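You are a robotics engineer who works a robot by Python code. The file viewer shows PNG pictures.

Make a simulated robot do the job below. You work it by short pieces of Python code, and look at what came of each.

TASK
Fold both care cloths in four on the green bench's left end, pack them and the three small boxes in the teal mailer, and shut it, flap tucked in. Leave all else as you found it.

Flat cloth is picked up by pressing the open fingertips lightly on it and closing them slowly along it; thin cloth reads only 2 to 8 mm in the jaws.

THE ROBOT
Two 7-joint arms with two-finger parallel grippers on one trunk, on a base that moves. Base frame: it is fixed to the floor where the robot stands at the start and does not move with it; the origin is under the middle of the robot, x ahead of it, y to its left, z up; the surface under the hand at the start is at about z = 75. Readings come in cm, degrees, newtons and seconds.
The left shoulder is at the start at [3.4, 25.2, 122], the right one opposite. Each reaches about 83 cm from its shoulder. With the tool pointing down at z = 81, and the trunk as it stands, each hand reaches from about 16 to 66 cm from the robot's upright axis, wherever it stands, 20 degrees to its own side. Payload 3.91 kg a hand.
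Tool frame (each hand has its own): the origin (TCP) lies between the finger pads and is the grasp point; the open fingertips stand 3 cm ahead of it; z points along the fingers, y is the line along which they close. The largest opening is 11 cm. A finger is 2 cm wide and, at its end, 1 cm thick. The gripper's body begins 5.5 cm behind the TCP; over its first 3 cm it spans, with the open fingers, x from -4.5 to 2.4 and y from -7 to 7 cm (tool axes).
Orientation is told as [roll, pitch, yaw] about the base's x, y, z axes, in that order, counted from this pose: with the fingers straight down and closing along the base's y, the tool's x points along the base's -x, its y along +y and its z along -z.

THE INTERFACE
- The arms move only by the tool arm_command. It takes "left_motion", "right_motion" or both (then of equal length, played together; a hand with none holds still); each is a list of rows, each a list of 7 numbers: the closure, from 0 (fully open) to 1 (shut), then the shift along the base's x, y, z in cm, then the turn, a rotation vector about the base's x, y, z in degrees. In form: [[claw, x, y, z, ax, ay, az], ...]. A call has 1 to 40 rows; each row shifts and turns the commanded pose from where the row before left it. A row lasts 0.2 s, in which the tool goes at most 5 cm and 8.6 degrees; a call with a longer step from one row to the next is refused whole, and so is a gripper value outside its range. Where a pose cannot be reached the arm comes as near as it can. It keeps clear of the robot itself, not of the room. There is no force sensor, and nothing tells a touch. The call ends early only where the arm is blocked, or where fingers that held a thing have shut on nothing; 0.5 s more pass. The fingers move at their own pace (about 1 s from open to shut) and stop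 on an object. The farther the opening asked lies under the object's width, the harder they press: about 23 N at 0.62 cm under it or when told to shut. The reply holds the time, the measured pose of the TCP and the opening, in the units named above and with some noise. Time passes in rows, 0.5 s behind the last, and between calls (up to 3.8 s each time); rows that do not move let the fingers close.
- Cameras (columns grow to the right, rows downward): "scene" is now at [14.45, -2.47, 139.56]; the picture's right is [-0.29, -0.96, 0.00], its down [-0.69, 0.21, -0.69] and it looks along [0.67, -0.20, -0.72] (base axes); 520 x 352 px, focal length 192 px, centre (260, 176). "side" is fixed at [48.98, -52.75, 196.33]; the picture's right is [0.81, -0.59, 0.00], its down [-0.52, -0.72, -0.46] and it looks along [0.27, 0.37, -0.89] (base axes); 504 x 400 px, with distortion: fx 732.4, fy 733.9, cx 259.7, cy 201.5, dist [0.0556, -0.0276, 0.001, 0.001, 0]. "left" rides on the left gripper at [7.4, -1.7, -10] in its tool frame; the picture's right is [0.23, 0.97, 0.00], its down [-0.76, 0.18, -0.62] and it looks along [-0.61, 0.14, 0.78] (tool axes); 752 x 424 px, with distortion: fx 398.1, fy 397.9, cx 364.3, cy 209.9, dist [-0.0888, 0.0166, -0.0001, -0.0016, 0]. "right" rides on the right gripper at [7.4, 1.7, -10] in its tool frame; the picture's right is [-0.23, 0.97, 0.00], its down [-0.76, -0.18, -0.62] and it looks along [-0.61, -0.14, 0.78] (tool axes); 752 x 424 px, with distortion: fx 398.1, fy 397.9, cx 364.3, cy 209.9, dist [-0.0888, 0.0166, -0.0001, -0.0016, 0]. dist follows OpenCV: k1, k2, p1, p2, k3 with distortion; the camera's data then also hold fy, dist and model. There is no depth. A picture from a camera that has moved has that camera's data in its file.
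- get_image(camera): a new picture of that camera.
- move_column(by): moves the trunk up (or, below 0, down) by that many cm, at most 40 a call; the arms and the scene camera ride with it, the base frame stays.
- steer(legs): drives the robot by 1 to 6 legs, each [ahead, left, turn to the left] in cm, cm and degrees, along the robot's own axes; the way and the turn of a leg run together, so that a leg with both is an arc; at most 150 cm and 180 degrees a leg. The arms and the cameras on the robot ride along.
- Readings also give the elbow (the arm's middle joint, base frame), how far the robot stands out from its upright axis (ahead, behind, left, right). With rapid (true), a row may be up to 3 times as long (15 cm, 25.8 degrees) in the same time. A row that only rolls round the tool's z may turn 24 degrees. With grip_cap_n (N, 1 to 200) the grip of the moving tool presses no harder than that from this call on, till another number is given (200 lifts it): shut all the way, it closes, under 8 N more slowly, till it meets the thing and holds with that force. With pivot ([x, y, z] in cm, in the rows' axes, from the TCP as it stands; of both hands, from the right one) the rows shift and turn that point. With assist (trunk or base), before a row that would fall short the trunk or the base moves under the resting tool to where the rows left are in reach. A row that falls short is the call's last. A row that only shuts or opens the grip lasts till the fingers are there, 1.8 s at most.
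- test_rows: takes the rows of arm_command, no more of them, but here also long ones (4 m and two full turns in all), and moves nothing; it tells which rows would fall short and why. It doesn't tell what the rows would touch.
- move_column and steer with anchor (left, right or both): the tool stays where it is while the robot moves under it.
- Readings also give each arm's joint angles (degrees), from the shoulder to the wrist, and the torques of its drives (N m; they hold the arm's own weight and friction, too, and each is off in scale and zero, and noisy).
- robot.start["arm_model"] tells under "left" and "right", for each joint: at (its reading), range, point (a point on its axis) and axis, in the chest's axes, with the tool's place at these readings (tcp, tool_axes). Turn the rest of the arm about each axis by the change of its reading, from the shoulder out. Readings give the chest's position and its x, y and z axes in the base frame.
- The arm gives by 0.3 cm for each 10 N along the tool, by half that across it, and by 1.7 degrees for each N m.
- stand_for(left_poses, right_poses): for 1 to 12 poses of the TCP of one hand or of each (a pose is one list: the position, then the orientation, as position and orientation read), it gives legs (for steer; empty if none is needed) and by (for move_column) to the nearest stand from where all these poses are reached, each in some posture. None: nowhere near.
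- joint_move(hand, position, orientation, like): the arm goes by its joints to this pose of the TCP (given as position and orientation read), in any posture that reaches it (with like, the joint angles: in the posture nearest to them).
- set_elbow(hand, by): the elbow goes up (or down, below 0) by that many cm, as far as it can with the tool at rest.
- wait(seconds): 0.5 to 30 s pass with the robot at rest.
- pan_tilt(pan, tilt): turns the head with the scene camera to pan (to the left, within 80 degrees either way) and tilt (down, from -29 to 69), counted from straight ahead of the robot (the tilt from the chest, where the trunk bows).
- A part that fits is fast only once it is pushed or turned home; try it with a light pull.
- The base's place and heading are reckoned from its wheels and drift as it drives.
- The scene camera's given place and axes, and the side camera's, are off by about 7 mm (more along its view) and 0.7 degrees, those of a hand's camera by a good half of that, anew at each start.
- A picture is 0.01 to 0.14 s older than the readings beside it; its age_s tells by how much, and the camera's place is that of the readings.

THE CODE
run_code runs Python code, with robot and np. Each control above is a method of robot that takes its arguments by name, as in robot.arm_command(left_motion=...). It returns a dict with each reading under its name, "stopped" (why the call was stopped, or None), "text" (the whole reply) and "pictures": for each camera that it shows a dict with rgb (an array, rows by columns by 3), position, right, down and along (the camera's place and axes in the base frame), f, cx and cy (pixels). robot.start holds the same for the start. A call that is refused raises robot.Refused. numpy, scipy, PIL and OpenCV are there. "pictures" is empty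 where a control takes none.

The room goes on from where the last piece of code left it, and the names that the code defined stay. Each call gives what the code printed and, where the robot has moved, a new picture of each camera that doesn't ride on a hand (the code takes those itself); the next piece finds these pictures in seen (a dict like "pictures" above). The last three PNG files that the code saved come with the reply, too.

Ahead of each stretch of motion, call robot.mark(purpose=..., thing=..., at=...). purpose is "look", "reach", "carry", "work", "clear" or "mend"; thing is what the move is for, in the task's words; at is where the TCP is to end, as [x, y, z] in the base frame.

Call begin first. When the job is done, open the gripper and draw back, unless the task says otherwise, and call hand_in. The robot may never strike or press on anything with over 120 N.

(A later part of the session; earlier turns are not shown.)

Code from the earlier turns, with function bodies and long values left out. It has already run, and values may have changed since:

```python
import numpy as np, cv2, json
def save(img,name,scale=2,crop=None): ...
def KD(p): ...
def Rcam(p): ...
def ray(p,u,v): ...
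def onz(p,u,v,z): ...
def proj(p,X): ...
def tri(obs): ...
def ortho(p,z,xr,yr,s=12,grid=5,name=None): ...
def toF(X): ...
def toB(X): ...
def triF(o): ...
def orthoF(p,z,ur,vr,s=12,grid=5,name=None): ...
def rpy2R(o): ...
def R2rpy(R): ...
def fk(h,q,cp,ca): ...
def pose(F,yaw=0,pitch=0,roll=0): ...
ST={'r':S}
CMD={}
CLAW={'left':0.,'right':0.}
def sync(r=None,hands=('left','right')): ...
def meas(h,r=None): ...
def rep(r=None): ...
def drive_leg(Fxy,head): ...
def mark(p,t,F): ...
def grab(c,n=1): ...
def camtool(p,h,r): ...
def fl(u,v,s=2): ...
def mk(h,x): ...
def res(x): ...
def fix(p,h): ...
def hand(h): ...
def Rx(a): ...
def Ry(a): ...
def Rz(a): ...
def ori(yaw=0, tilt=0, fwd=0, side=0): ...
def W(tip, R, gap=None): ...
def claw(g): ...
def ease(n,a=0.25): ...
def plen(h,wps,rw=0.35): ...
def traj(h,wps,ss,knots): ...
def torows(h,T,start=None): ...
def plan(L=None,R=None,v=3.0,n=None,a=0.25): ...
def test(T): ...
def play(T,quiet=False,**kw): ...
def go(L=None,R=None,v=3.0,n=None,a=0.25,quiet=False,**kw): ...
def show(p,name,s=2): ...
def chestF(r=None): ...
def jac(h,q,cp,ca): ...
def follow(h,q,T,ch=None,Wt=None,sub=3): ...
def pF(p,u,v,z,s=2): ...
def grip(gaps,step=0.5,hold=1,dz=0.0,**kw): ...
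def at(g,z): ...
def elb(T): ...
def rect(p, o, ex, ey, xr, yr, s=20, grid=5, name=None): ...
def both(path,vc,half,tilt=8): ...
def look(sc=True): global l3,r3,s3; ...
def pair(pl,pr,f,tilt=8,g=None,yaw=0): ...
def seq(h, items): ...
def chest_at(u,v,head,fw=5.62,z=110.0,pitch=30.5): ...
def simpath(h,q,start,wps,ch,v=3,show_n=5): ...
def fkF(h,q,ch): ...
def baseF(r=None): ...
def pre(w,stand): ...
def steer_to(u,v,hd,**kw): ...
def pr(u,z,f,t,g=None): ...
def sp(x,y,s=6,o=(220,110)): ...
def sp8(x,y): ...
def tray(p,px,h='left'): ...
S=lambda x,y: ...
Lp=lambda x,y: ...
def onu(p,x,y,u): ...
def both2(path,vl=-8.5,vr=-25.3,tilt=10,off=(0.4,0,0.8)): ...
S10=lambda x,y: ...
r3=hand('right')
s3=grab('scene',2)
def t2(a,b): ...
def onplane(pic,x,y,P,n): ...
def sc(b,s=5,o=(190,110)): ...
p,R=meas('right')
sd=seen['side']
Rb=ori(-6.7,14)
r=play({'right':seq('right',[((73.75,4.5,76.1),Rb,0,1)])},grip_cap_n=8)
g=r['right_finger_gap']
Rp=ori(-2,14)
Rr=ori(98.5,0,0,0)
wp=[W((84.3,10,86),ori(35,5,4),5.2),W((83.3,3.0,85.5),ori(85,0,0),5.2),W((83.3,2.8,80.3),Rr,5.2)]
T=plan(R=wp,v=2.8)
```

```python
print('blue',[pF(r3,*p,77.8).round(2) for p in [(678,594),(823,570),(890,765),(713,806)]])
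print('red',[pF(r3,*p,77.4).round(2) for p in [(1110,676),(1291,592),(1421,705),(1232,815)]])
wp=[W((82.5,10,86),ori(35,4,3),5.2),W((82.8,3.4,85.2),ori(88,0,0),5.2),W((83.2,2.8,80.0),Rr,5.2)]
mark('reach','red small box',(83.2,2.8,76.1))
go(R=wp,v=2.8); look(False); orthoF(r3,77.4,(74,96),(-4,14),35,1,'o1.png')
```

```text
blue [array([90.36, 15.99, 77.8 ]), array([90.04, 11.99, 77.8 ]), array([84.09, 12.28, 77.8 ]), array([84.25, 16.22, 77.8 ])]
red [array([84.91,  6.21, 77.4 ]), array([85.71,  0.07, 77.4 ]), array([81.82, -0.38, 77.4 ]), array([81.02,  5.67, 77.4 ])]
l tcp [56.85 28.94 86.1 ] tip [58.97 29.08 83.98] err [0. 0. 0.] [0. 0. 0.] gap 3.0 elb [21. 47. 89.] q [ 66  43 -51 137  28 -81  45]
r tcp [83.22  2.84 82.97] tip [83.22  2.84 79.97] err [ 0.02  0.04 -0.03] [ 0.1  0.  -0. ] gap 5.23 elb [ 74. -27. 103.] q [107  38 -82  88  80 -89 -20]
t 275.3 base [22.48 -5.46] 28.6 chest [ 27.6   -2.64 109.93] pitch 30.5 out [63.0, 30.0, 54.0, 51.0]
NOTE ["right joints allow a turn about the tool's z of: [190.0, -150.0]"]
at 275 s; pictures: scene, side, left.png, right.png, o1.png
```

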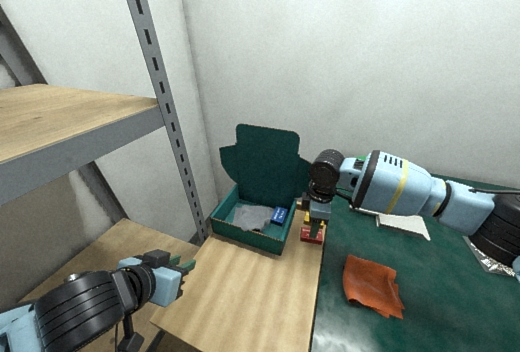

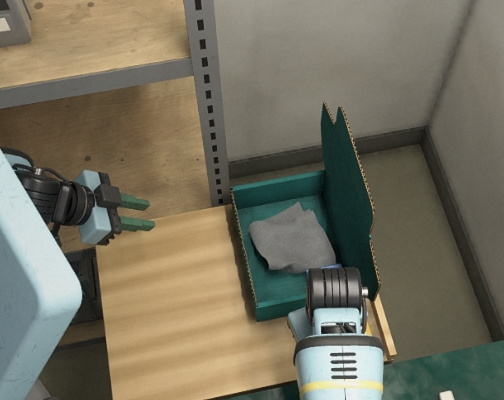

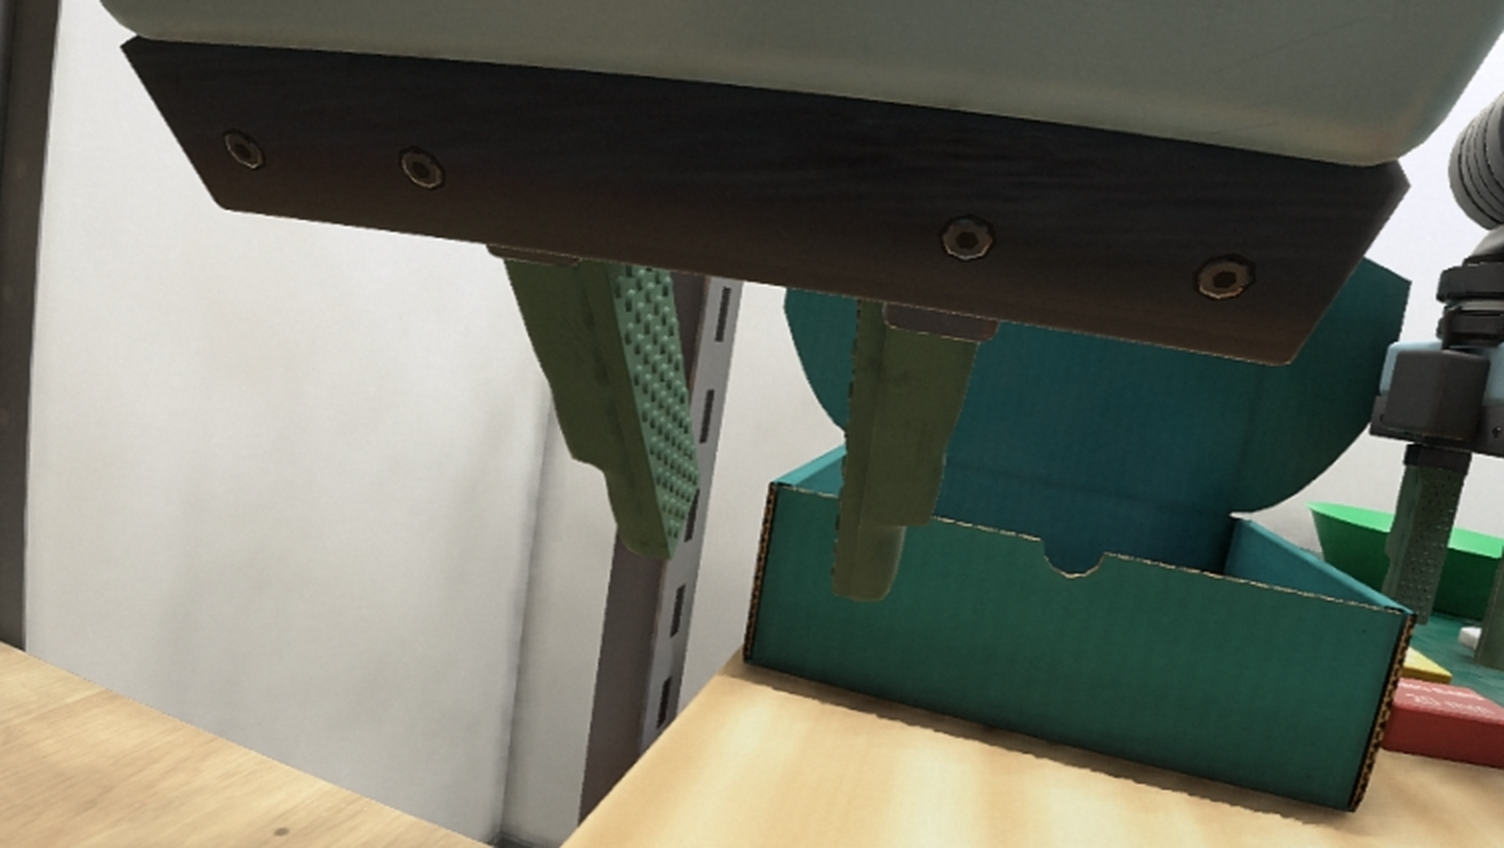

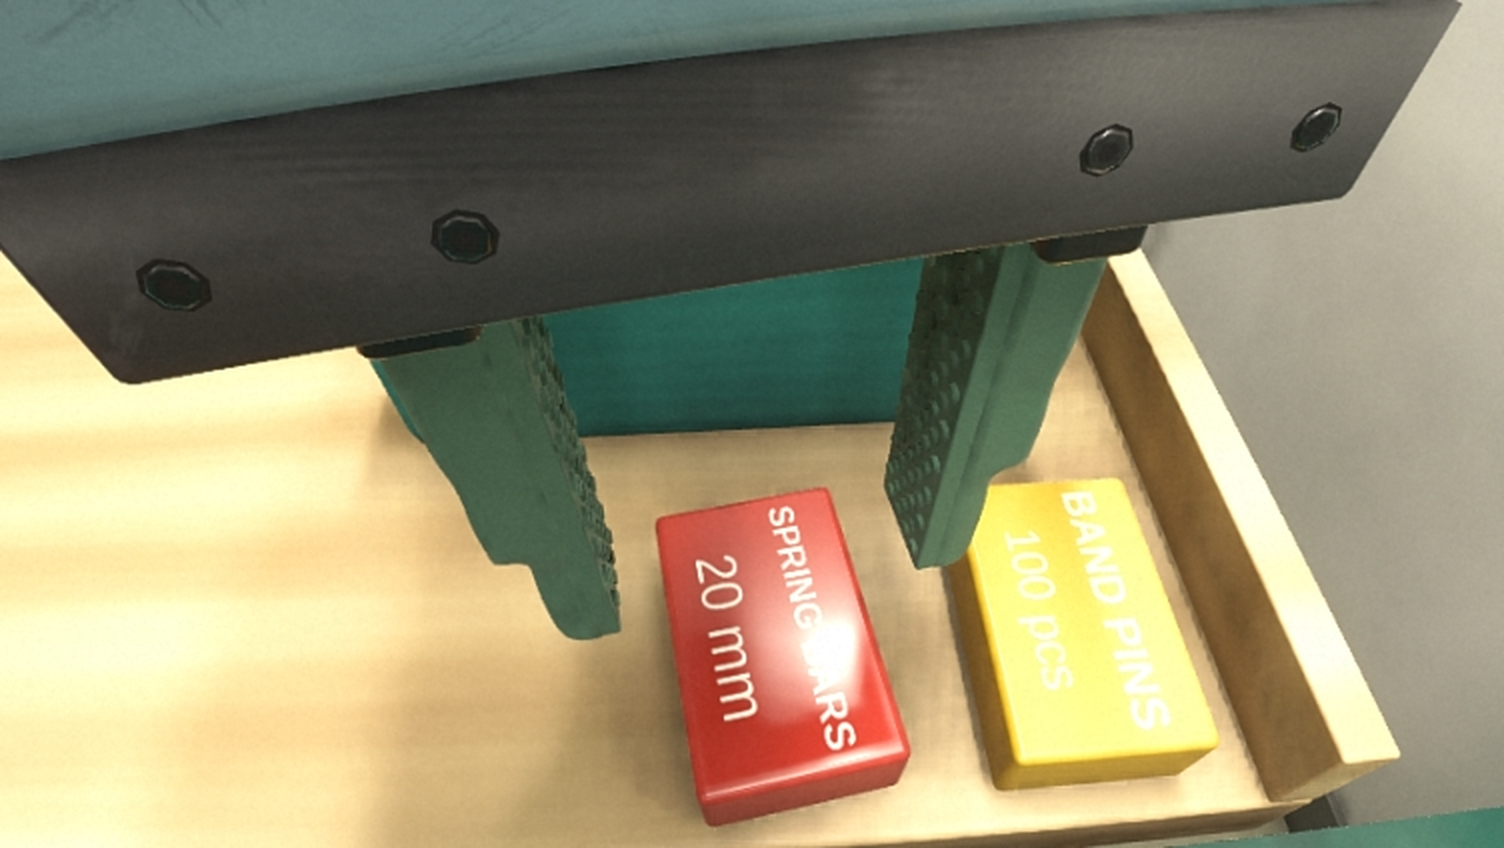

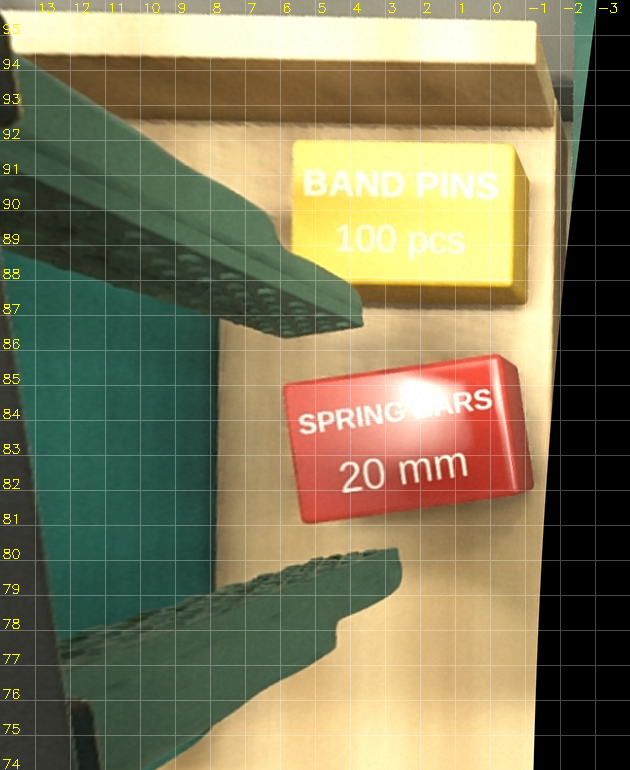

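```python
Rr=ori(97.8)
play({'right':seq('right',[((83.43,2.65,77.8),Rr,5.1,2),((83.45,2.65,76.1),Rr,5.1,2)])},quiet=True)
r=play({'right':seq('right',[((83.45,2.65,76.1),Rr,0,1)])},grip_cap_n=8)
g=r['right_finger_gap']
if 3.5<g<4.5:
    mark('carry','red small box',(80.3,14.5,76.45))
    Rp=ori(-2)
    wp=[W((83.2,2.65,80.5),Rr),W((82.3,4,85.2),ori(80)),W((80.6,11.5,85.8),ori(25)),W((80.1,14.6,84.2),ori(0)),W((80.1,14.55,79.6),Rp)]
    T=plan(R=wp,v=2.8); test(T); play(T)
look(False)
```

```text
NOTE ["right joints allow a turn about the tool's z of: [210.0, -150.0]"]
l tcp [56.85 28.94 86.1 ] tip [58.97 29.08 83.98] err [0. 0. 0.] [0. 0. 0.] gap 3.0 elb [21. 47. 89.] q [ 66  43 -51 137  28 -81  45]
r tcp [83.47  2.69 79.07] tip [83.47  2.69 76.07] err [ 0.02  0.04 -0.03] [0.1 0.  0.2] gap 4.14 elb [ 74. -26. 101.] q [104  37 -84  86  78 -85 -21]
t 277.9 base [22.48 -5.46] 28.6 chest [ 27.58  -2.64 109.97] pitch 30.5 out [63.0, 30.0, 54.0, 50.0]
NOTE ["right joints allow a turn about the tool's z of: [210.0, -150.0]"]
test 20 rows: every row is in reach
l tcp [56.86 28.94 86.11] tip [58.98 29.08 83.99] err [0.01 0.   0.01] [0. 0. 0.] gap 3.0 elb [21. 47. 89.] q [ 66  43 -51 137  28 -81  45]
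r tcp [80.12 14.62 82.59] tip [80.12 14.61 79.59] err [ 0.02  0.07 -0.01] [-0.1 -0.1  0.3] gap 4.14 elb [ 73. -15. 102.] q [107  18 -80  72  76 -91  83]
t 282.3 base [22.48 -5.46] 28.6 chest [ 27.59  -2.64 109.95] pitch 30.5 out [65.0, 30.0, 54.0, 40.0]
NOTE ["right joints allow a turn about the tool's z of: [90.0, -250.0]"]
at 282 s; pictures: scene, side, left.png, right.png
```

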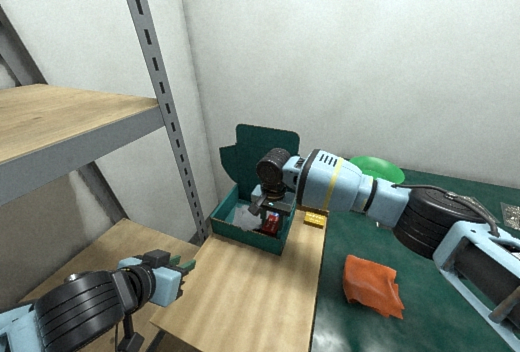

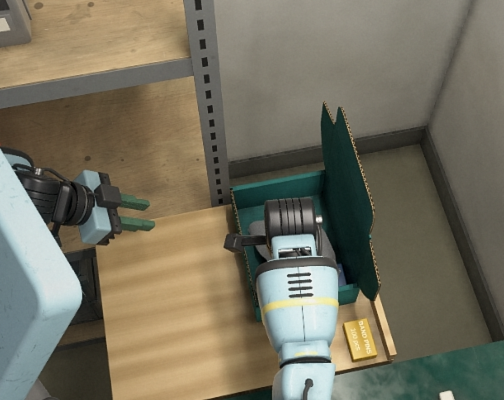

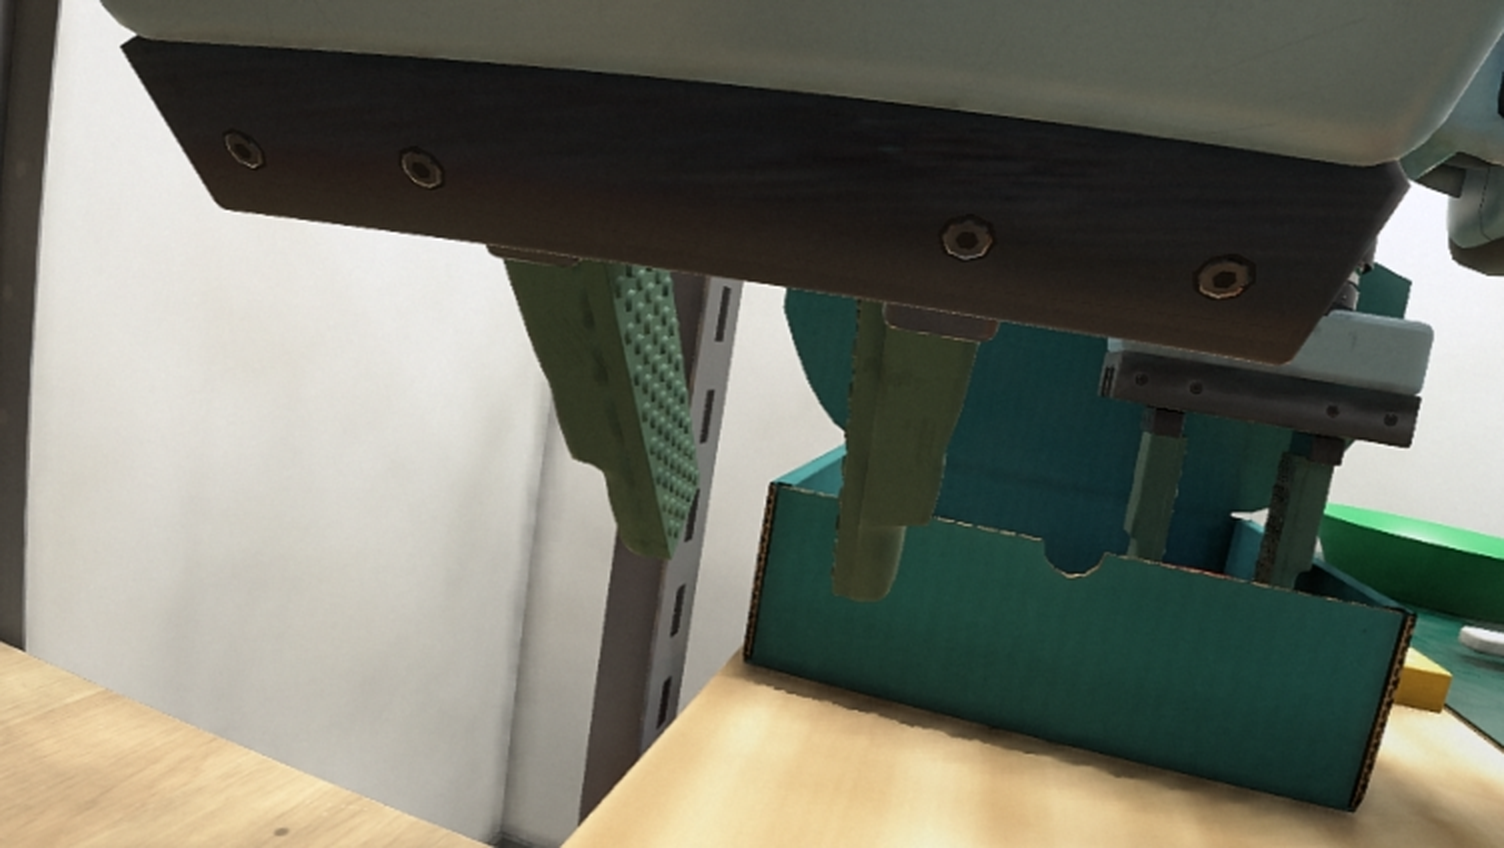

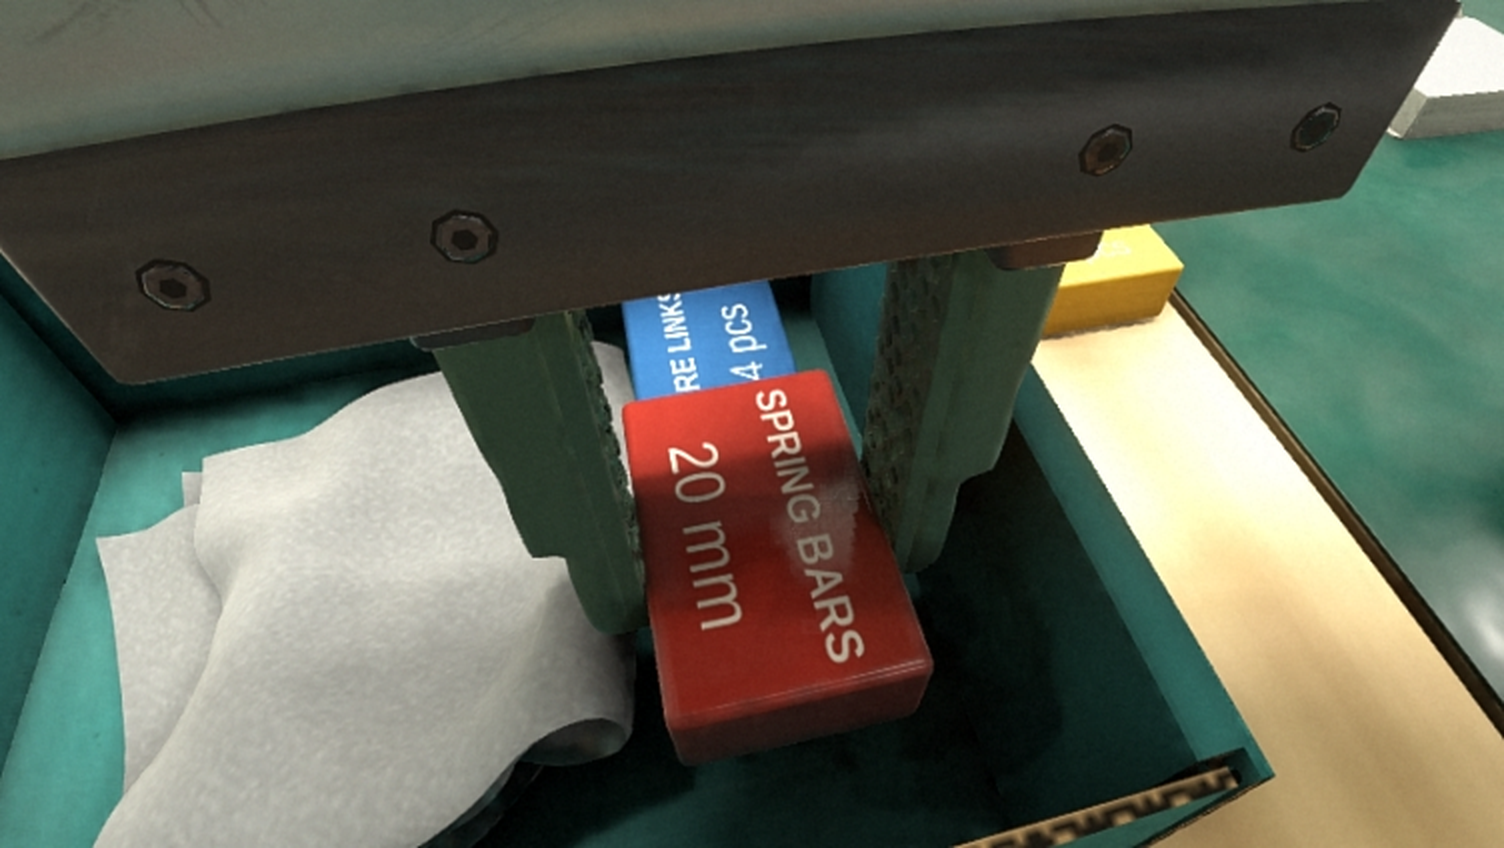

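```python
print('red',[pF(r3,*p,80.9).round(2) for p in [(625,405),(825,370),(932,660),(668,718)]])
Rp=ori(-2)
play({'right':seq('right',[((80.3,14.5,77.6),Rp,None,2),((80.3,14.5,76.45),Rp,None,2)])},quiet=True)
mark('clear','red small box',(80,14.6,84))
play({'right':seq('right',[((80.3,14.62,76.5),Rp,4.9,1),((80.3,14.62,76.5),Rp,4.9,1),((80.3,14.65,78.6),Rp,4.9,2),((80,14.6,84),Rp,4.9,2)])})
look(True)
orthoF(s3,76,(60,90),(-26,6),25,2,'o1.png')
```

```text
red [array([83.17, 16.45, 80.9 ]), array([83.08, 12.53, 80.9 ]), array([76.99, 12.7 , 80.9 ]), array([77.12, 16.69, 80.9 ])]
NOTE ["right joints allow a turn about the tool's z of: [90.0, -250.0]"]
l tcp [56.85 28.94 86.08] tip [58.97 29.08 83.96] err [ 0.    0.   -0.02] [-0.1 -0.  -0.1] gap 3.0 elb [21. 47. 89.] q [ 66  43 -51 137  28 -81  45]
r tcp [80.07 14.6  87.05] tip [80.07 14.59 84.05] err [ 0.07 -0.    0.05] [-0.1 -0.1 -0.2] gap 4.94 elb [ 73. -15. 104.] q [110  19 -78  74  78 -95  85]
t 285.0 base [22.48 -5.46] 28.6 chest [ 27.58  -2.64 109.99] pitch 30.5 out [65.0, 30.0, 54.0, 40.0]
NOTE ["right joints allow a turn about the tool's z of: [90.0, -250.0]"]
at 285 s; pictures: scene, side, right.png, scene.png, o1.png
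```

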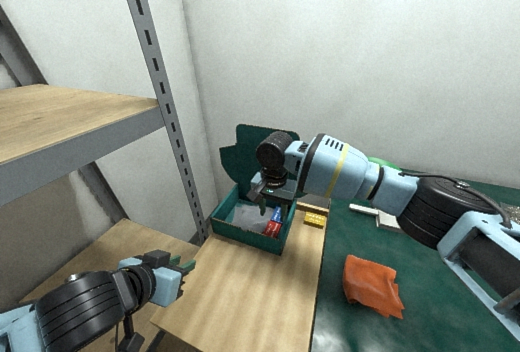

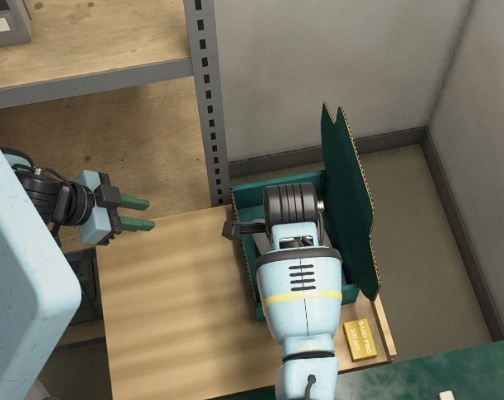

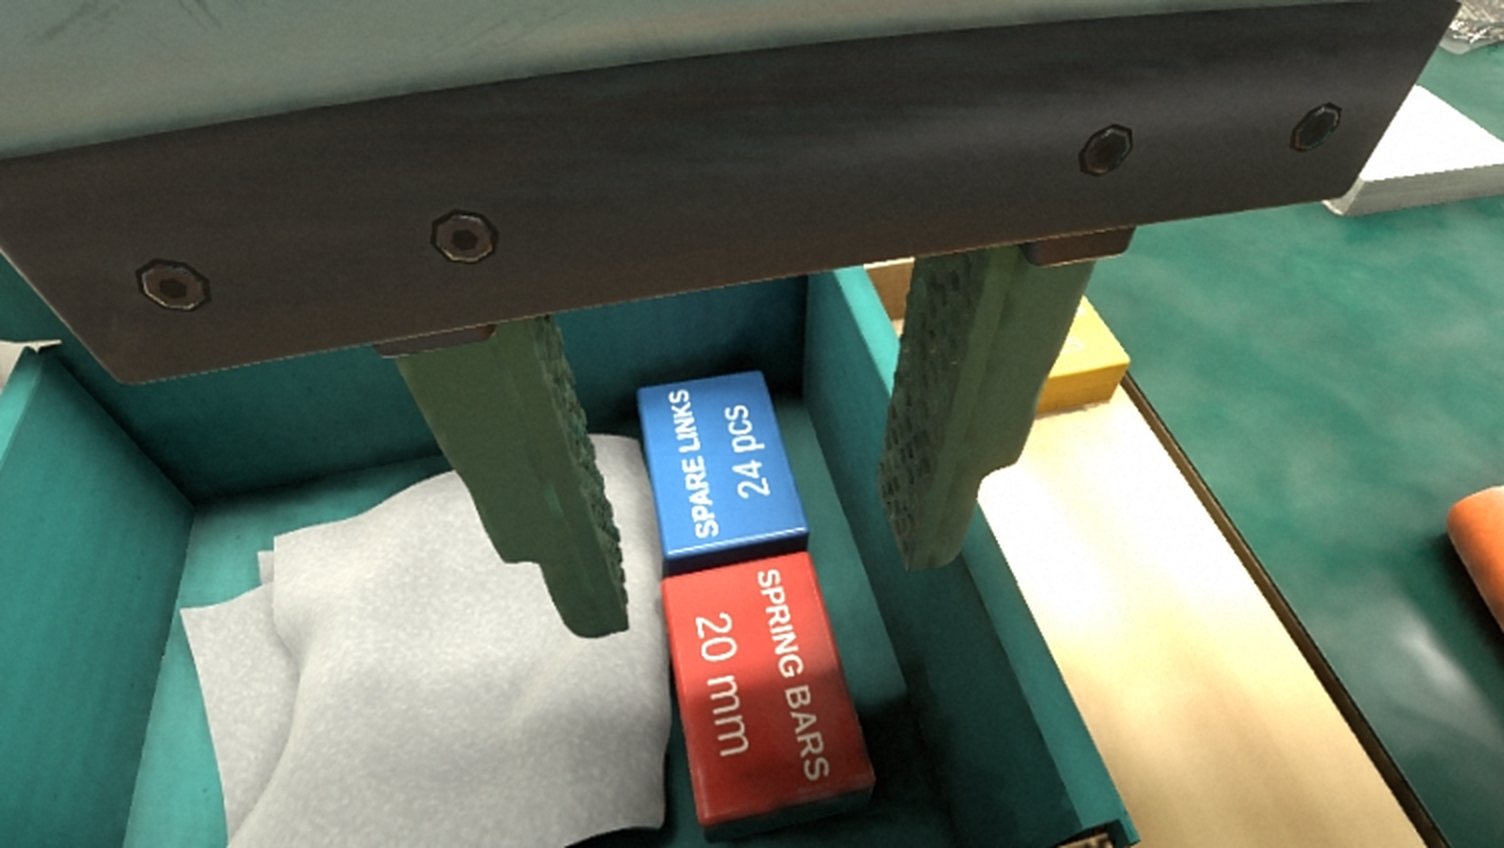

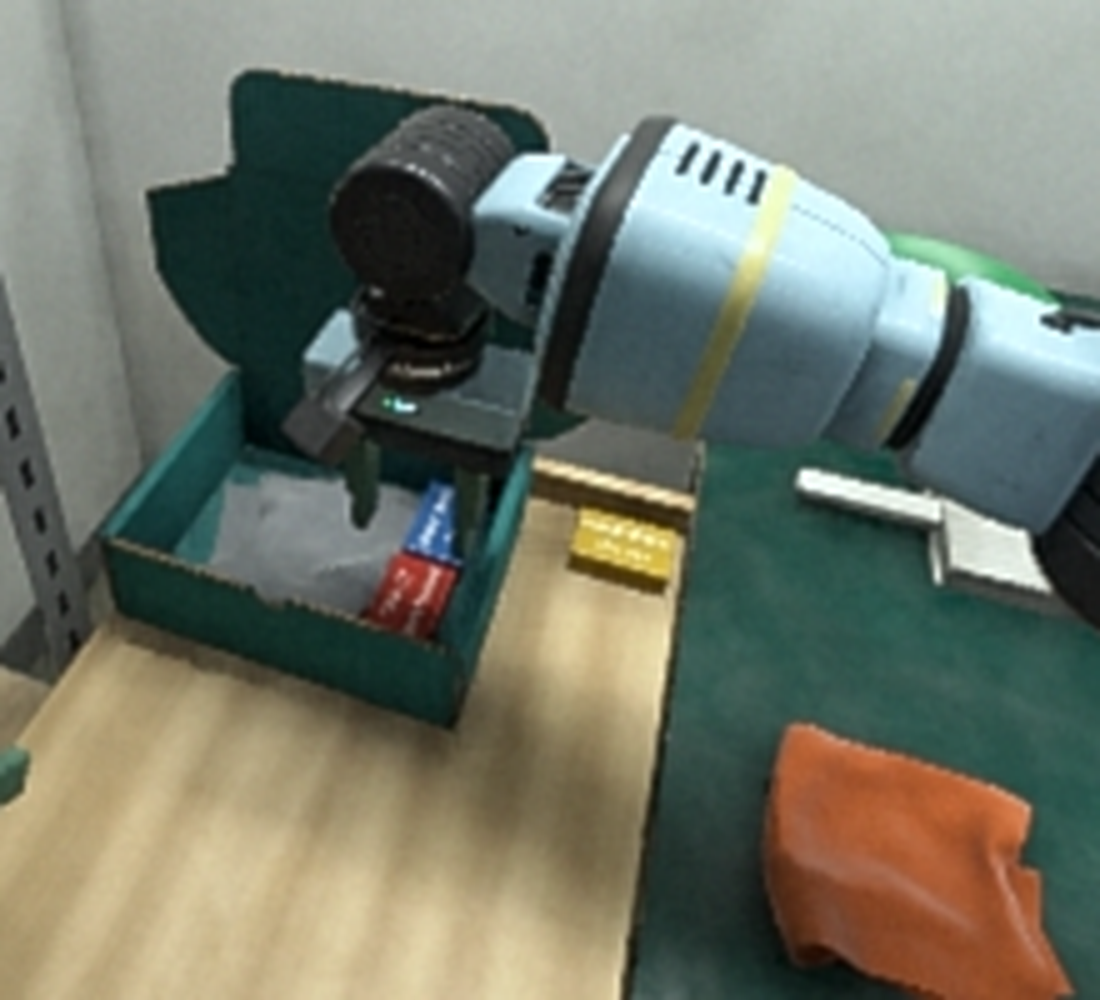

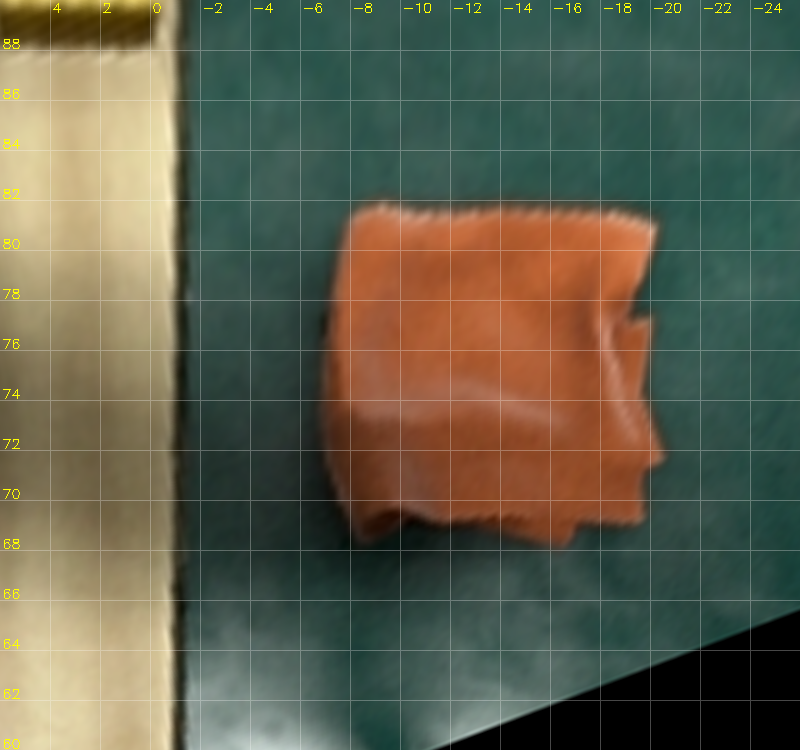

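```python
Ro=ori(0,0,0,-5)
wp=[W((77.5,4,85.8),ori(-1,0,0,-2),4.6),W((75.2,-6.5,85),Ro,4.5),W((75,-8.2,81.5),Ro,4.5)]
T=plan(R=wp,v=3); test(T)
mark('reach','orange care cloth',(75,-8.4,75.3))
play(T); look(False); orthoF(r3,76.2,(64,88),(-24,0),35,1,'o1.png')
```

```text
test 11 rows: every row is in reach
l tcp [56.84 28.95 86.1 ] tip [58.96 29.09 83.98] err [-0.    0.01  0.  ] [0. 0. 0.] gap 3.0 elb [21. 47. 89.] q [ 66  43 -51 137  28 -81  45]
r tcp [74.95 -7.88 84.5 ] tip [74.95 -8.13 81.51] err [-0.05  0.06  0.01] [ 0.2 -0.1 -0.2] gap 4.62 elb [ 71. -37. 103.] q [102  56 -78 117  80 -96  89]
t 287.6 base [22.48 -5.46] 28.6 chest [ 27.57  -2.65 110.01] pitch 30.5 out [50.0, 30.0, 54.0, 58.0]
NOTE ["right joints allow a turn about the tool's z of: [80.0, -260.0]"]
at 288 s; pictures: scene, side, left.png, right.png, o1.png
```

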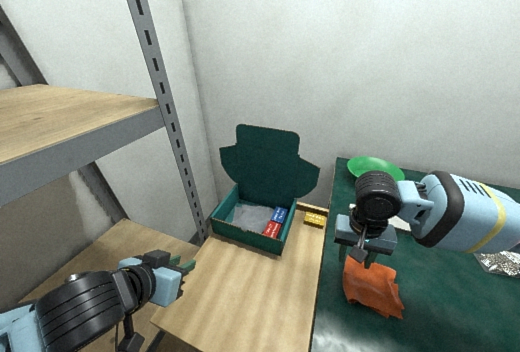

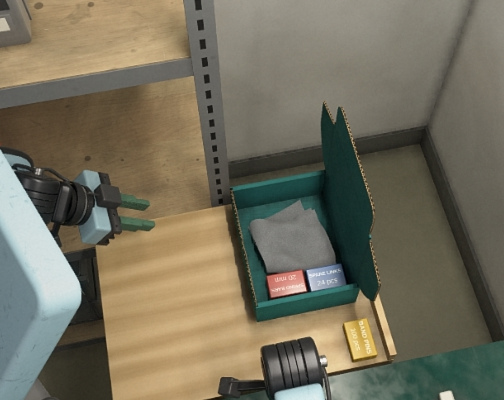

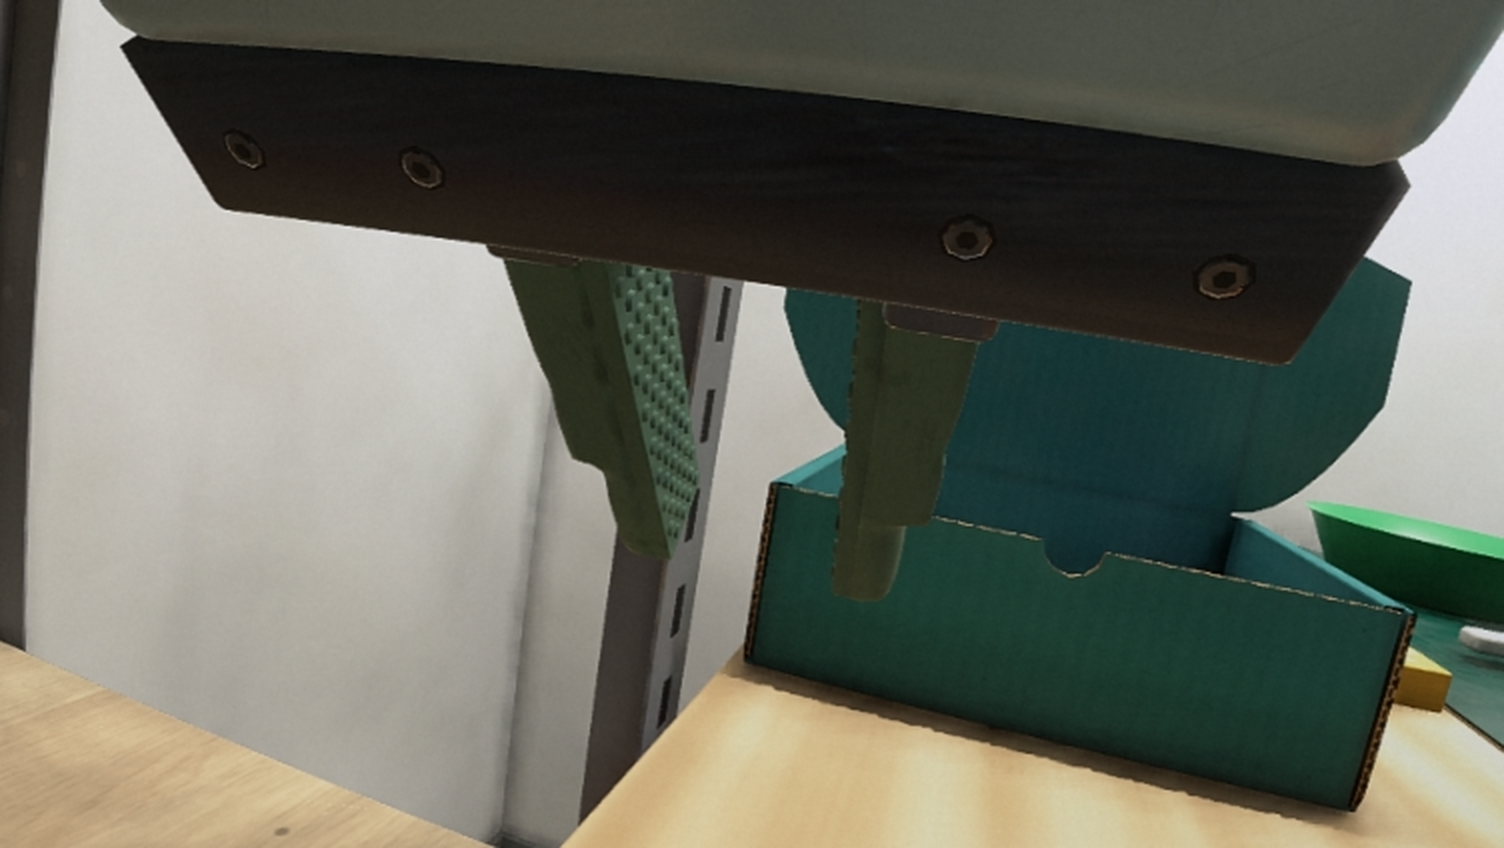

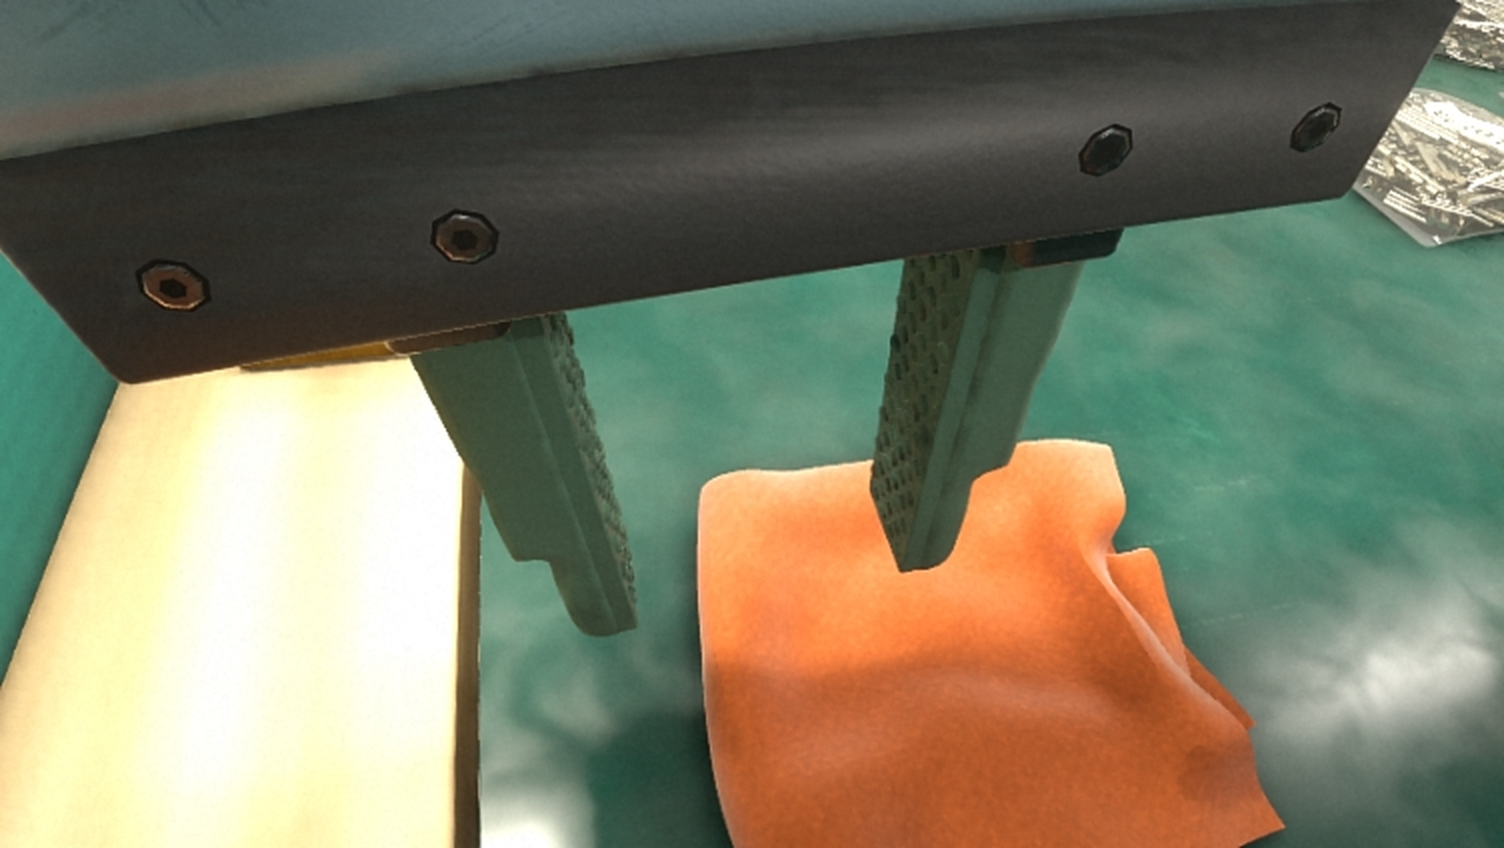

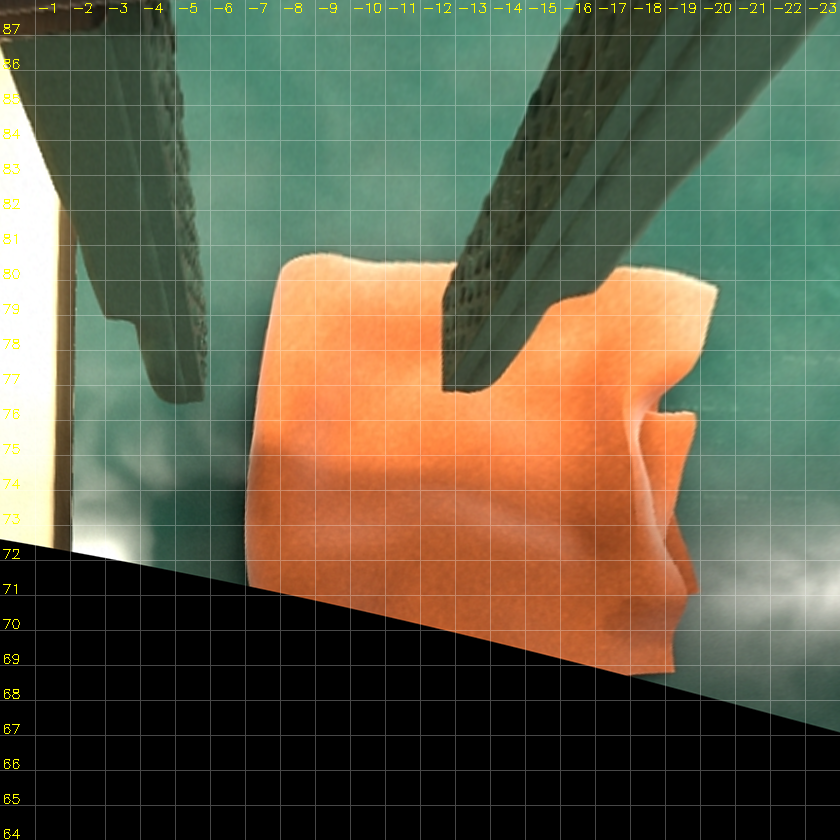

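```python
rep(); print({h:(CMD[h][0].round(2),CLAW[h]) for h in CMD})
r=robot.get_image(camera='right'); print(r.get('time_s'), r['text'][:300])
look(True)
print([pF(r3,*p,76.2).round(2) for p in [(702,490),(698,560),(703,670),(715,770),(733,845)]])
print([pF(r3,*p,75.4).round(2) for p in [(1284,827),(1254,724),(1152,549)]])
```

```text
l tcp [56.84 28.95 86.1 ] tip [58.96 29.09 83.98] err [-0.    0.01  0.  ] [0. 0. 0.] gap 3.0 elb [21. 47. 89.] q [ 66  43 -51 137  28 -81  45]
r tcp [74.95 -7.88 84.5 ] tip [74.95 -8.13 81.51] err [-0.05  0.06  0.01] [ 0.2 -0.1 -0.2] gap 4.62 elb [ 71. -37. 103.] q [102  56 -78 117  80 -96  89]
t 287.6 base [22.48 -5.46] 28.6 chest [ 27.57  -2.65 110.01] pitch 30.5 out [50.0, 30.0, 54.0, 58.0]
{'left': (array([56.85, 28.94, 86.1 ]), 0.7272727272727273), 'right': (array([75.  , -7.94, 84.49]), 0.5909090909090908)}
None taken
[array([80.28, -8.05, 76.2 ]), array([78.13, -7.57, 76.2 ]), array([75.19, -7.18, 76.2 ]), array([72.88, -7.03, 76.2 ]), array([71.3 , -7.11, 76.2 ])]
[array([ 68.85, -19.84,  75.4 ]), array([ 71.23, -20.56,  75.4 ]), array([ 76.52, -20.53,  75.4 ])]
at 288 s; pictures: left.png, right.png, scene.png
```

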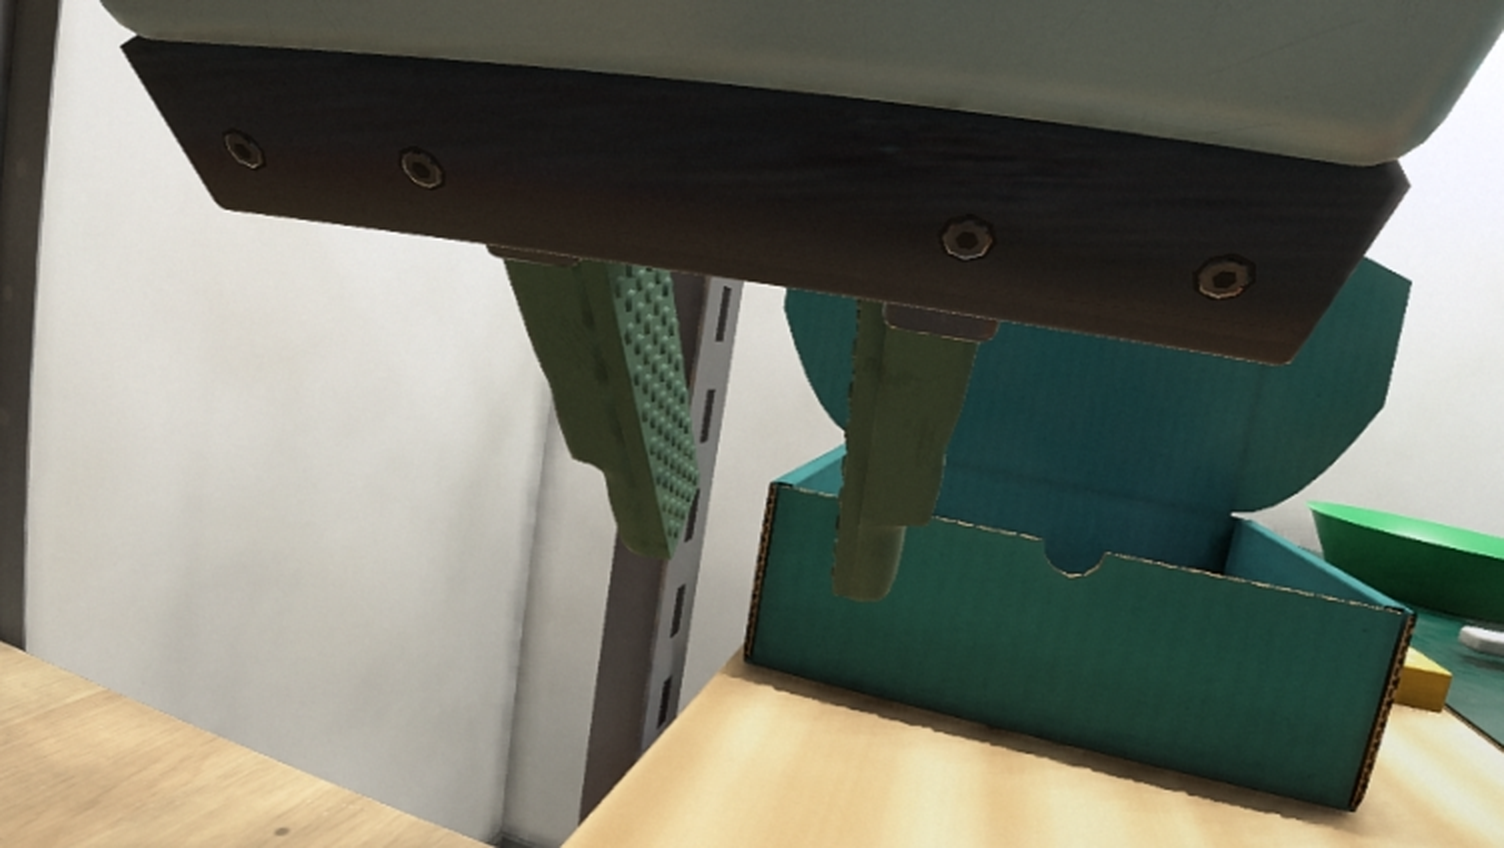

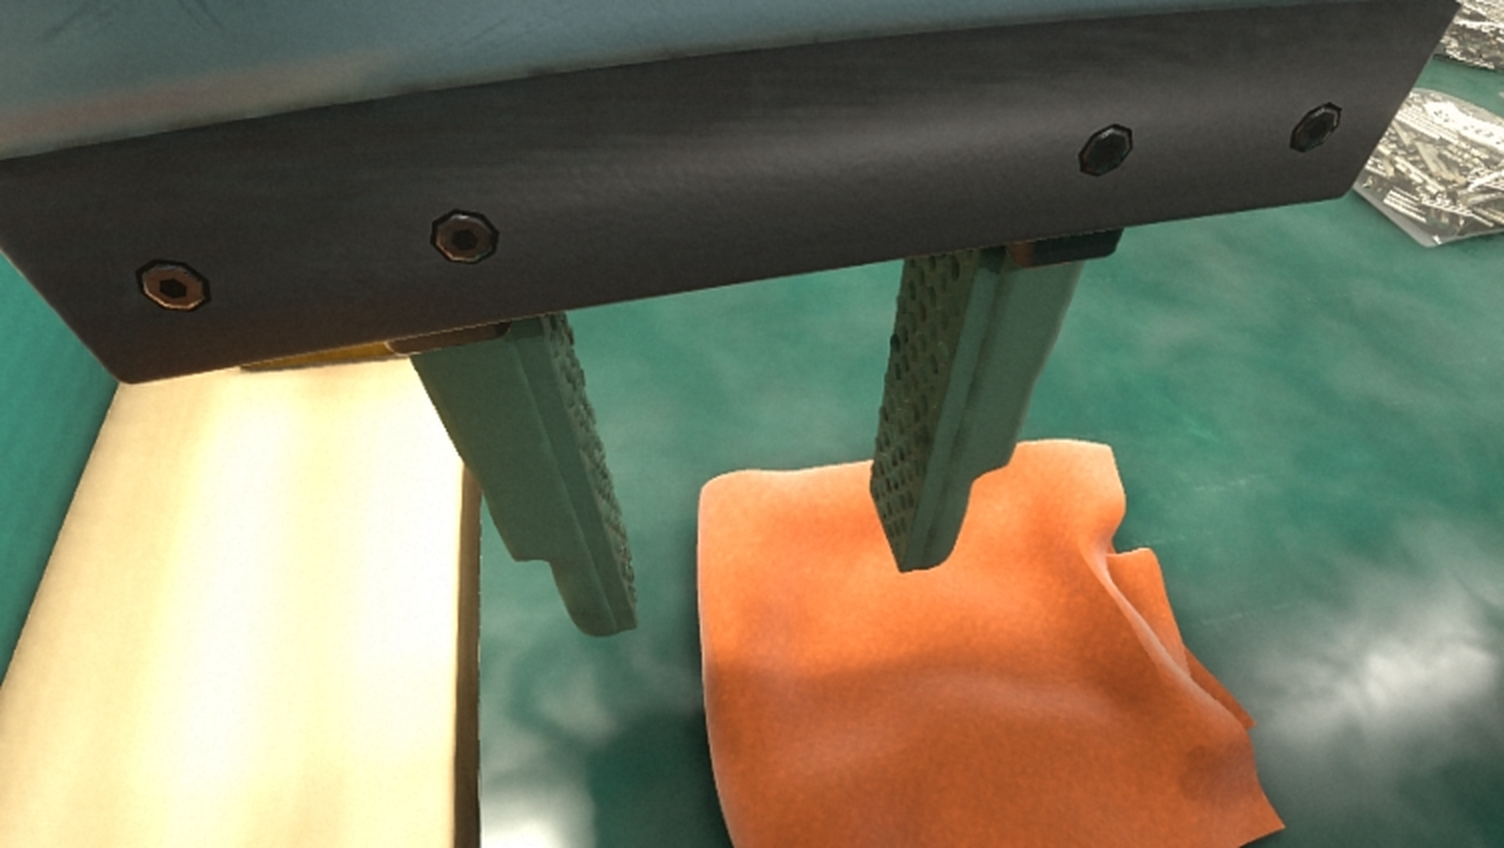

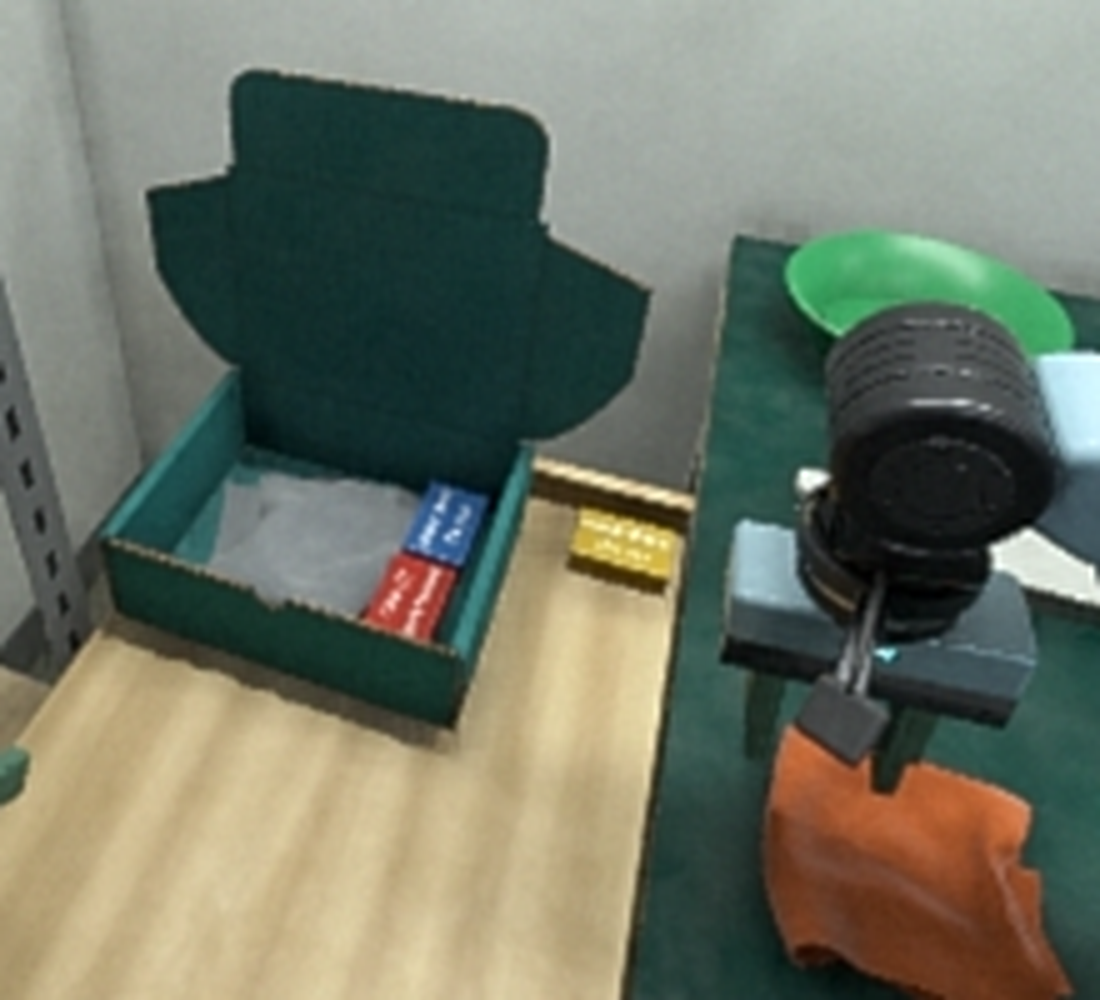

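```python
Ro=ori(-2,0,0,-5)
tq0=np.array(ST['r']['right_joint torques']) if 'right_joint torques' in ST['r'] else None
print([k for k in ST['r'] if k.startswith('right')])
r=play({'right':seq('right',[((74.2,-8.75,78.2),Ro,4.3,2),((74.2,-8.8,76.4),Ro,4.2,2),((74.2,-8.8,75.5),Ro,4.2,3)])})
look(False)
```

```text
['right_position', 'right_orientation', 'right_finger_gap', 'right_joint angles', 'right_joint torques', 'right_elbow', "right joints allow a turn about the tool's z of"]
l tcp [56.85 28.94 86.1 ] tip [58.97 29.08 83.98] err [0. 0. 0.] [0. 0. 0.] gap 3.0 elb [21. 47. 89.] q [ 66  43 -51 137  28 -81  45]
r tcp [74.22 -8.47 78.46] tip [74.22 -8.72 75.47] err [ 0.02  0.07 -0.03] [0.1 0.1 0.2] gap 4.33 elb [ 71. -37. 101.] q [ 96  56 -81 116  73 -90  90]
t 289.3 base [22.48 -5.46] 28.6 chest [ 27.57  -2.65 110.01] pitch 30.5 out [50.0, 30.0, 54.0, 58.0]
NOTE ["right joints allow a turn about the tool's z of: [80.0, -260.0]"]
at 289 s; pictures: scene, side, left.png, right.png
```

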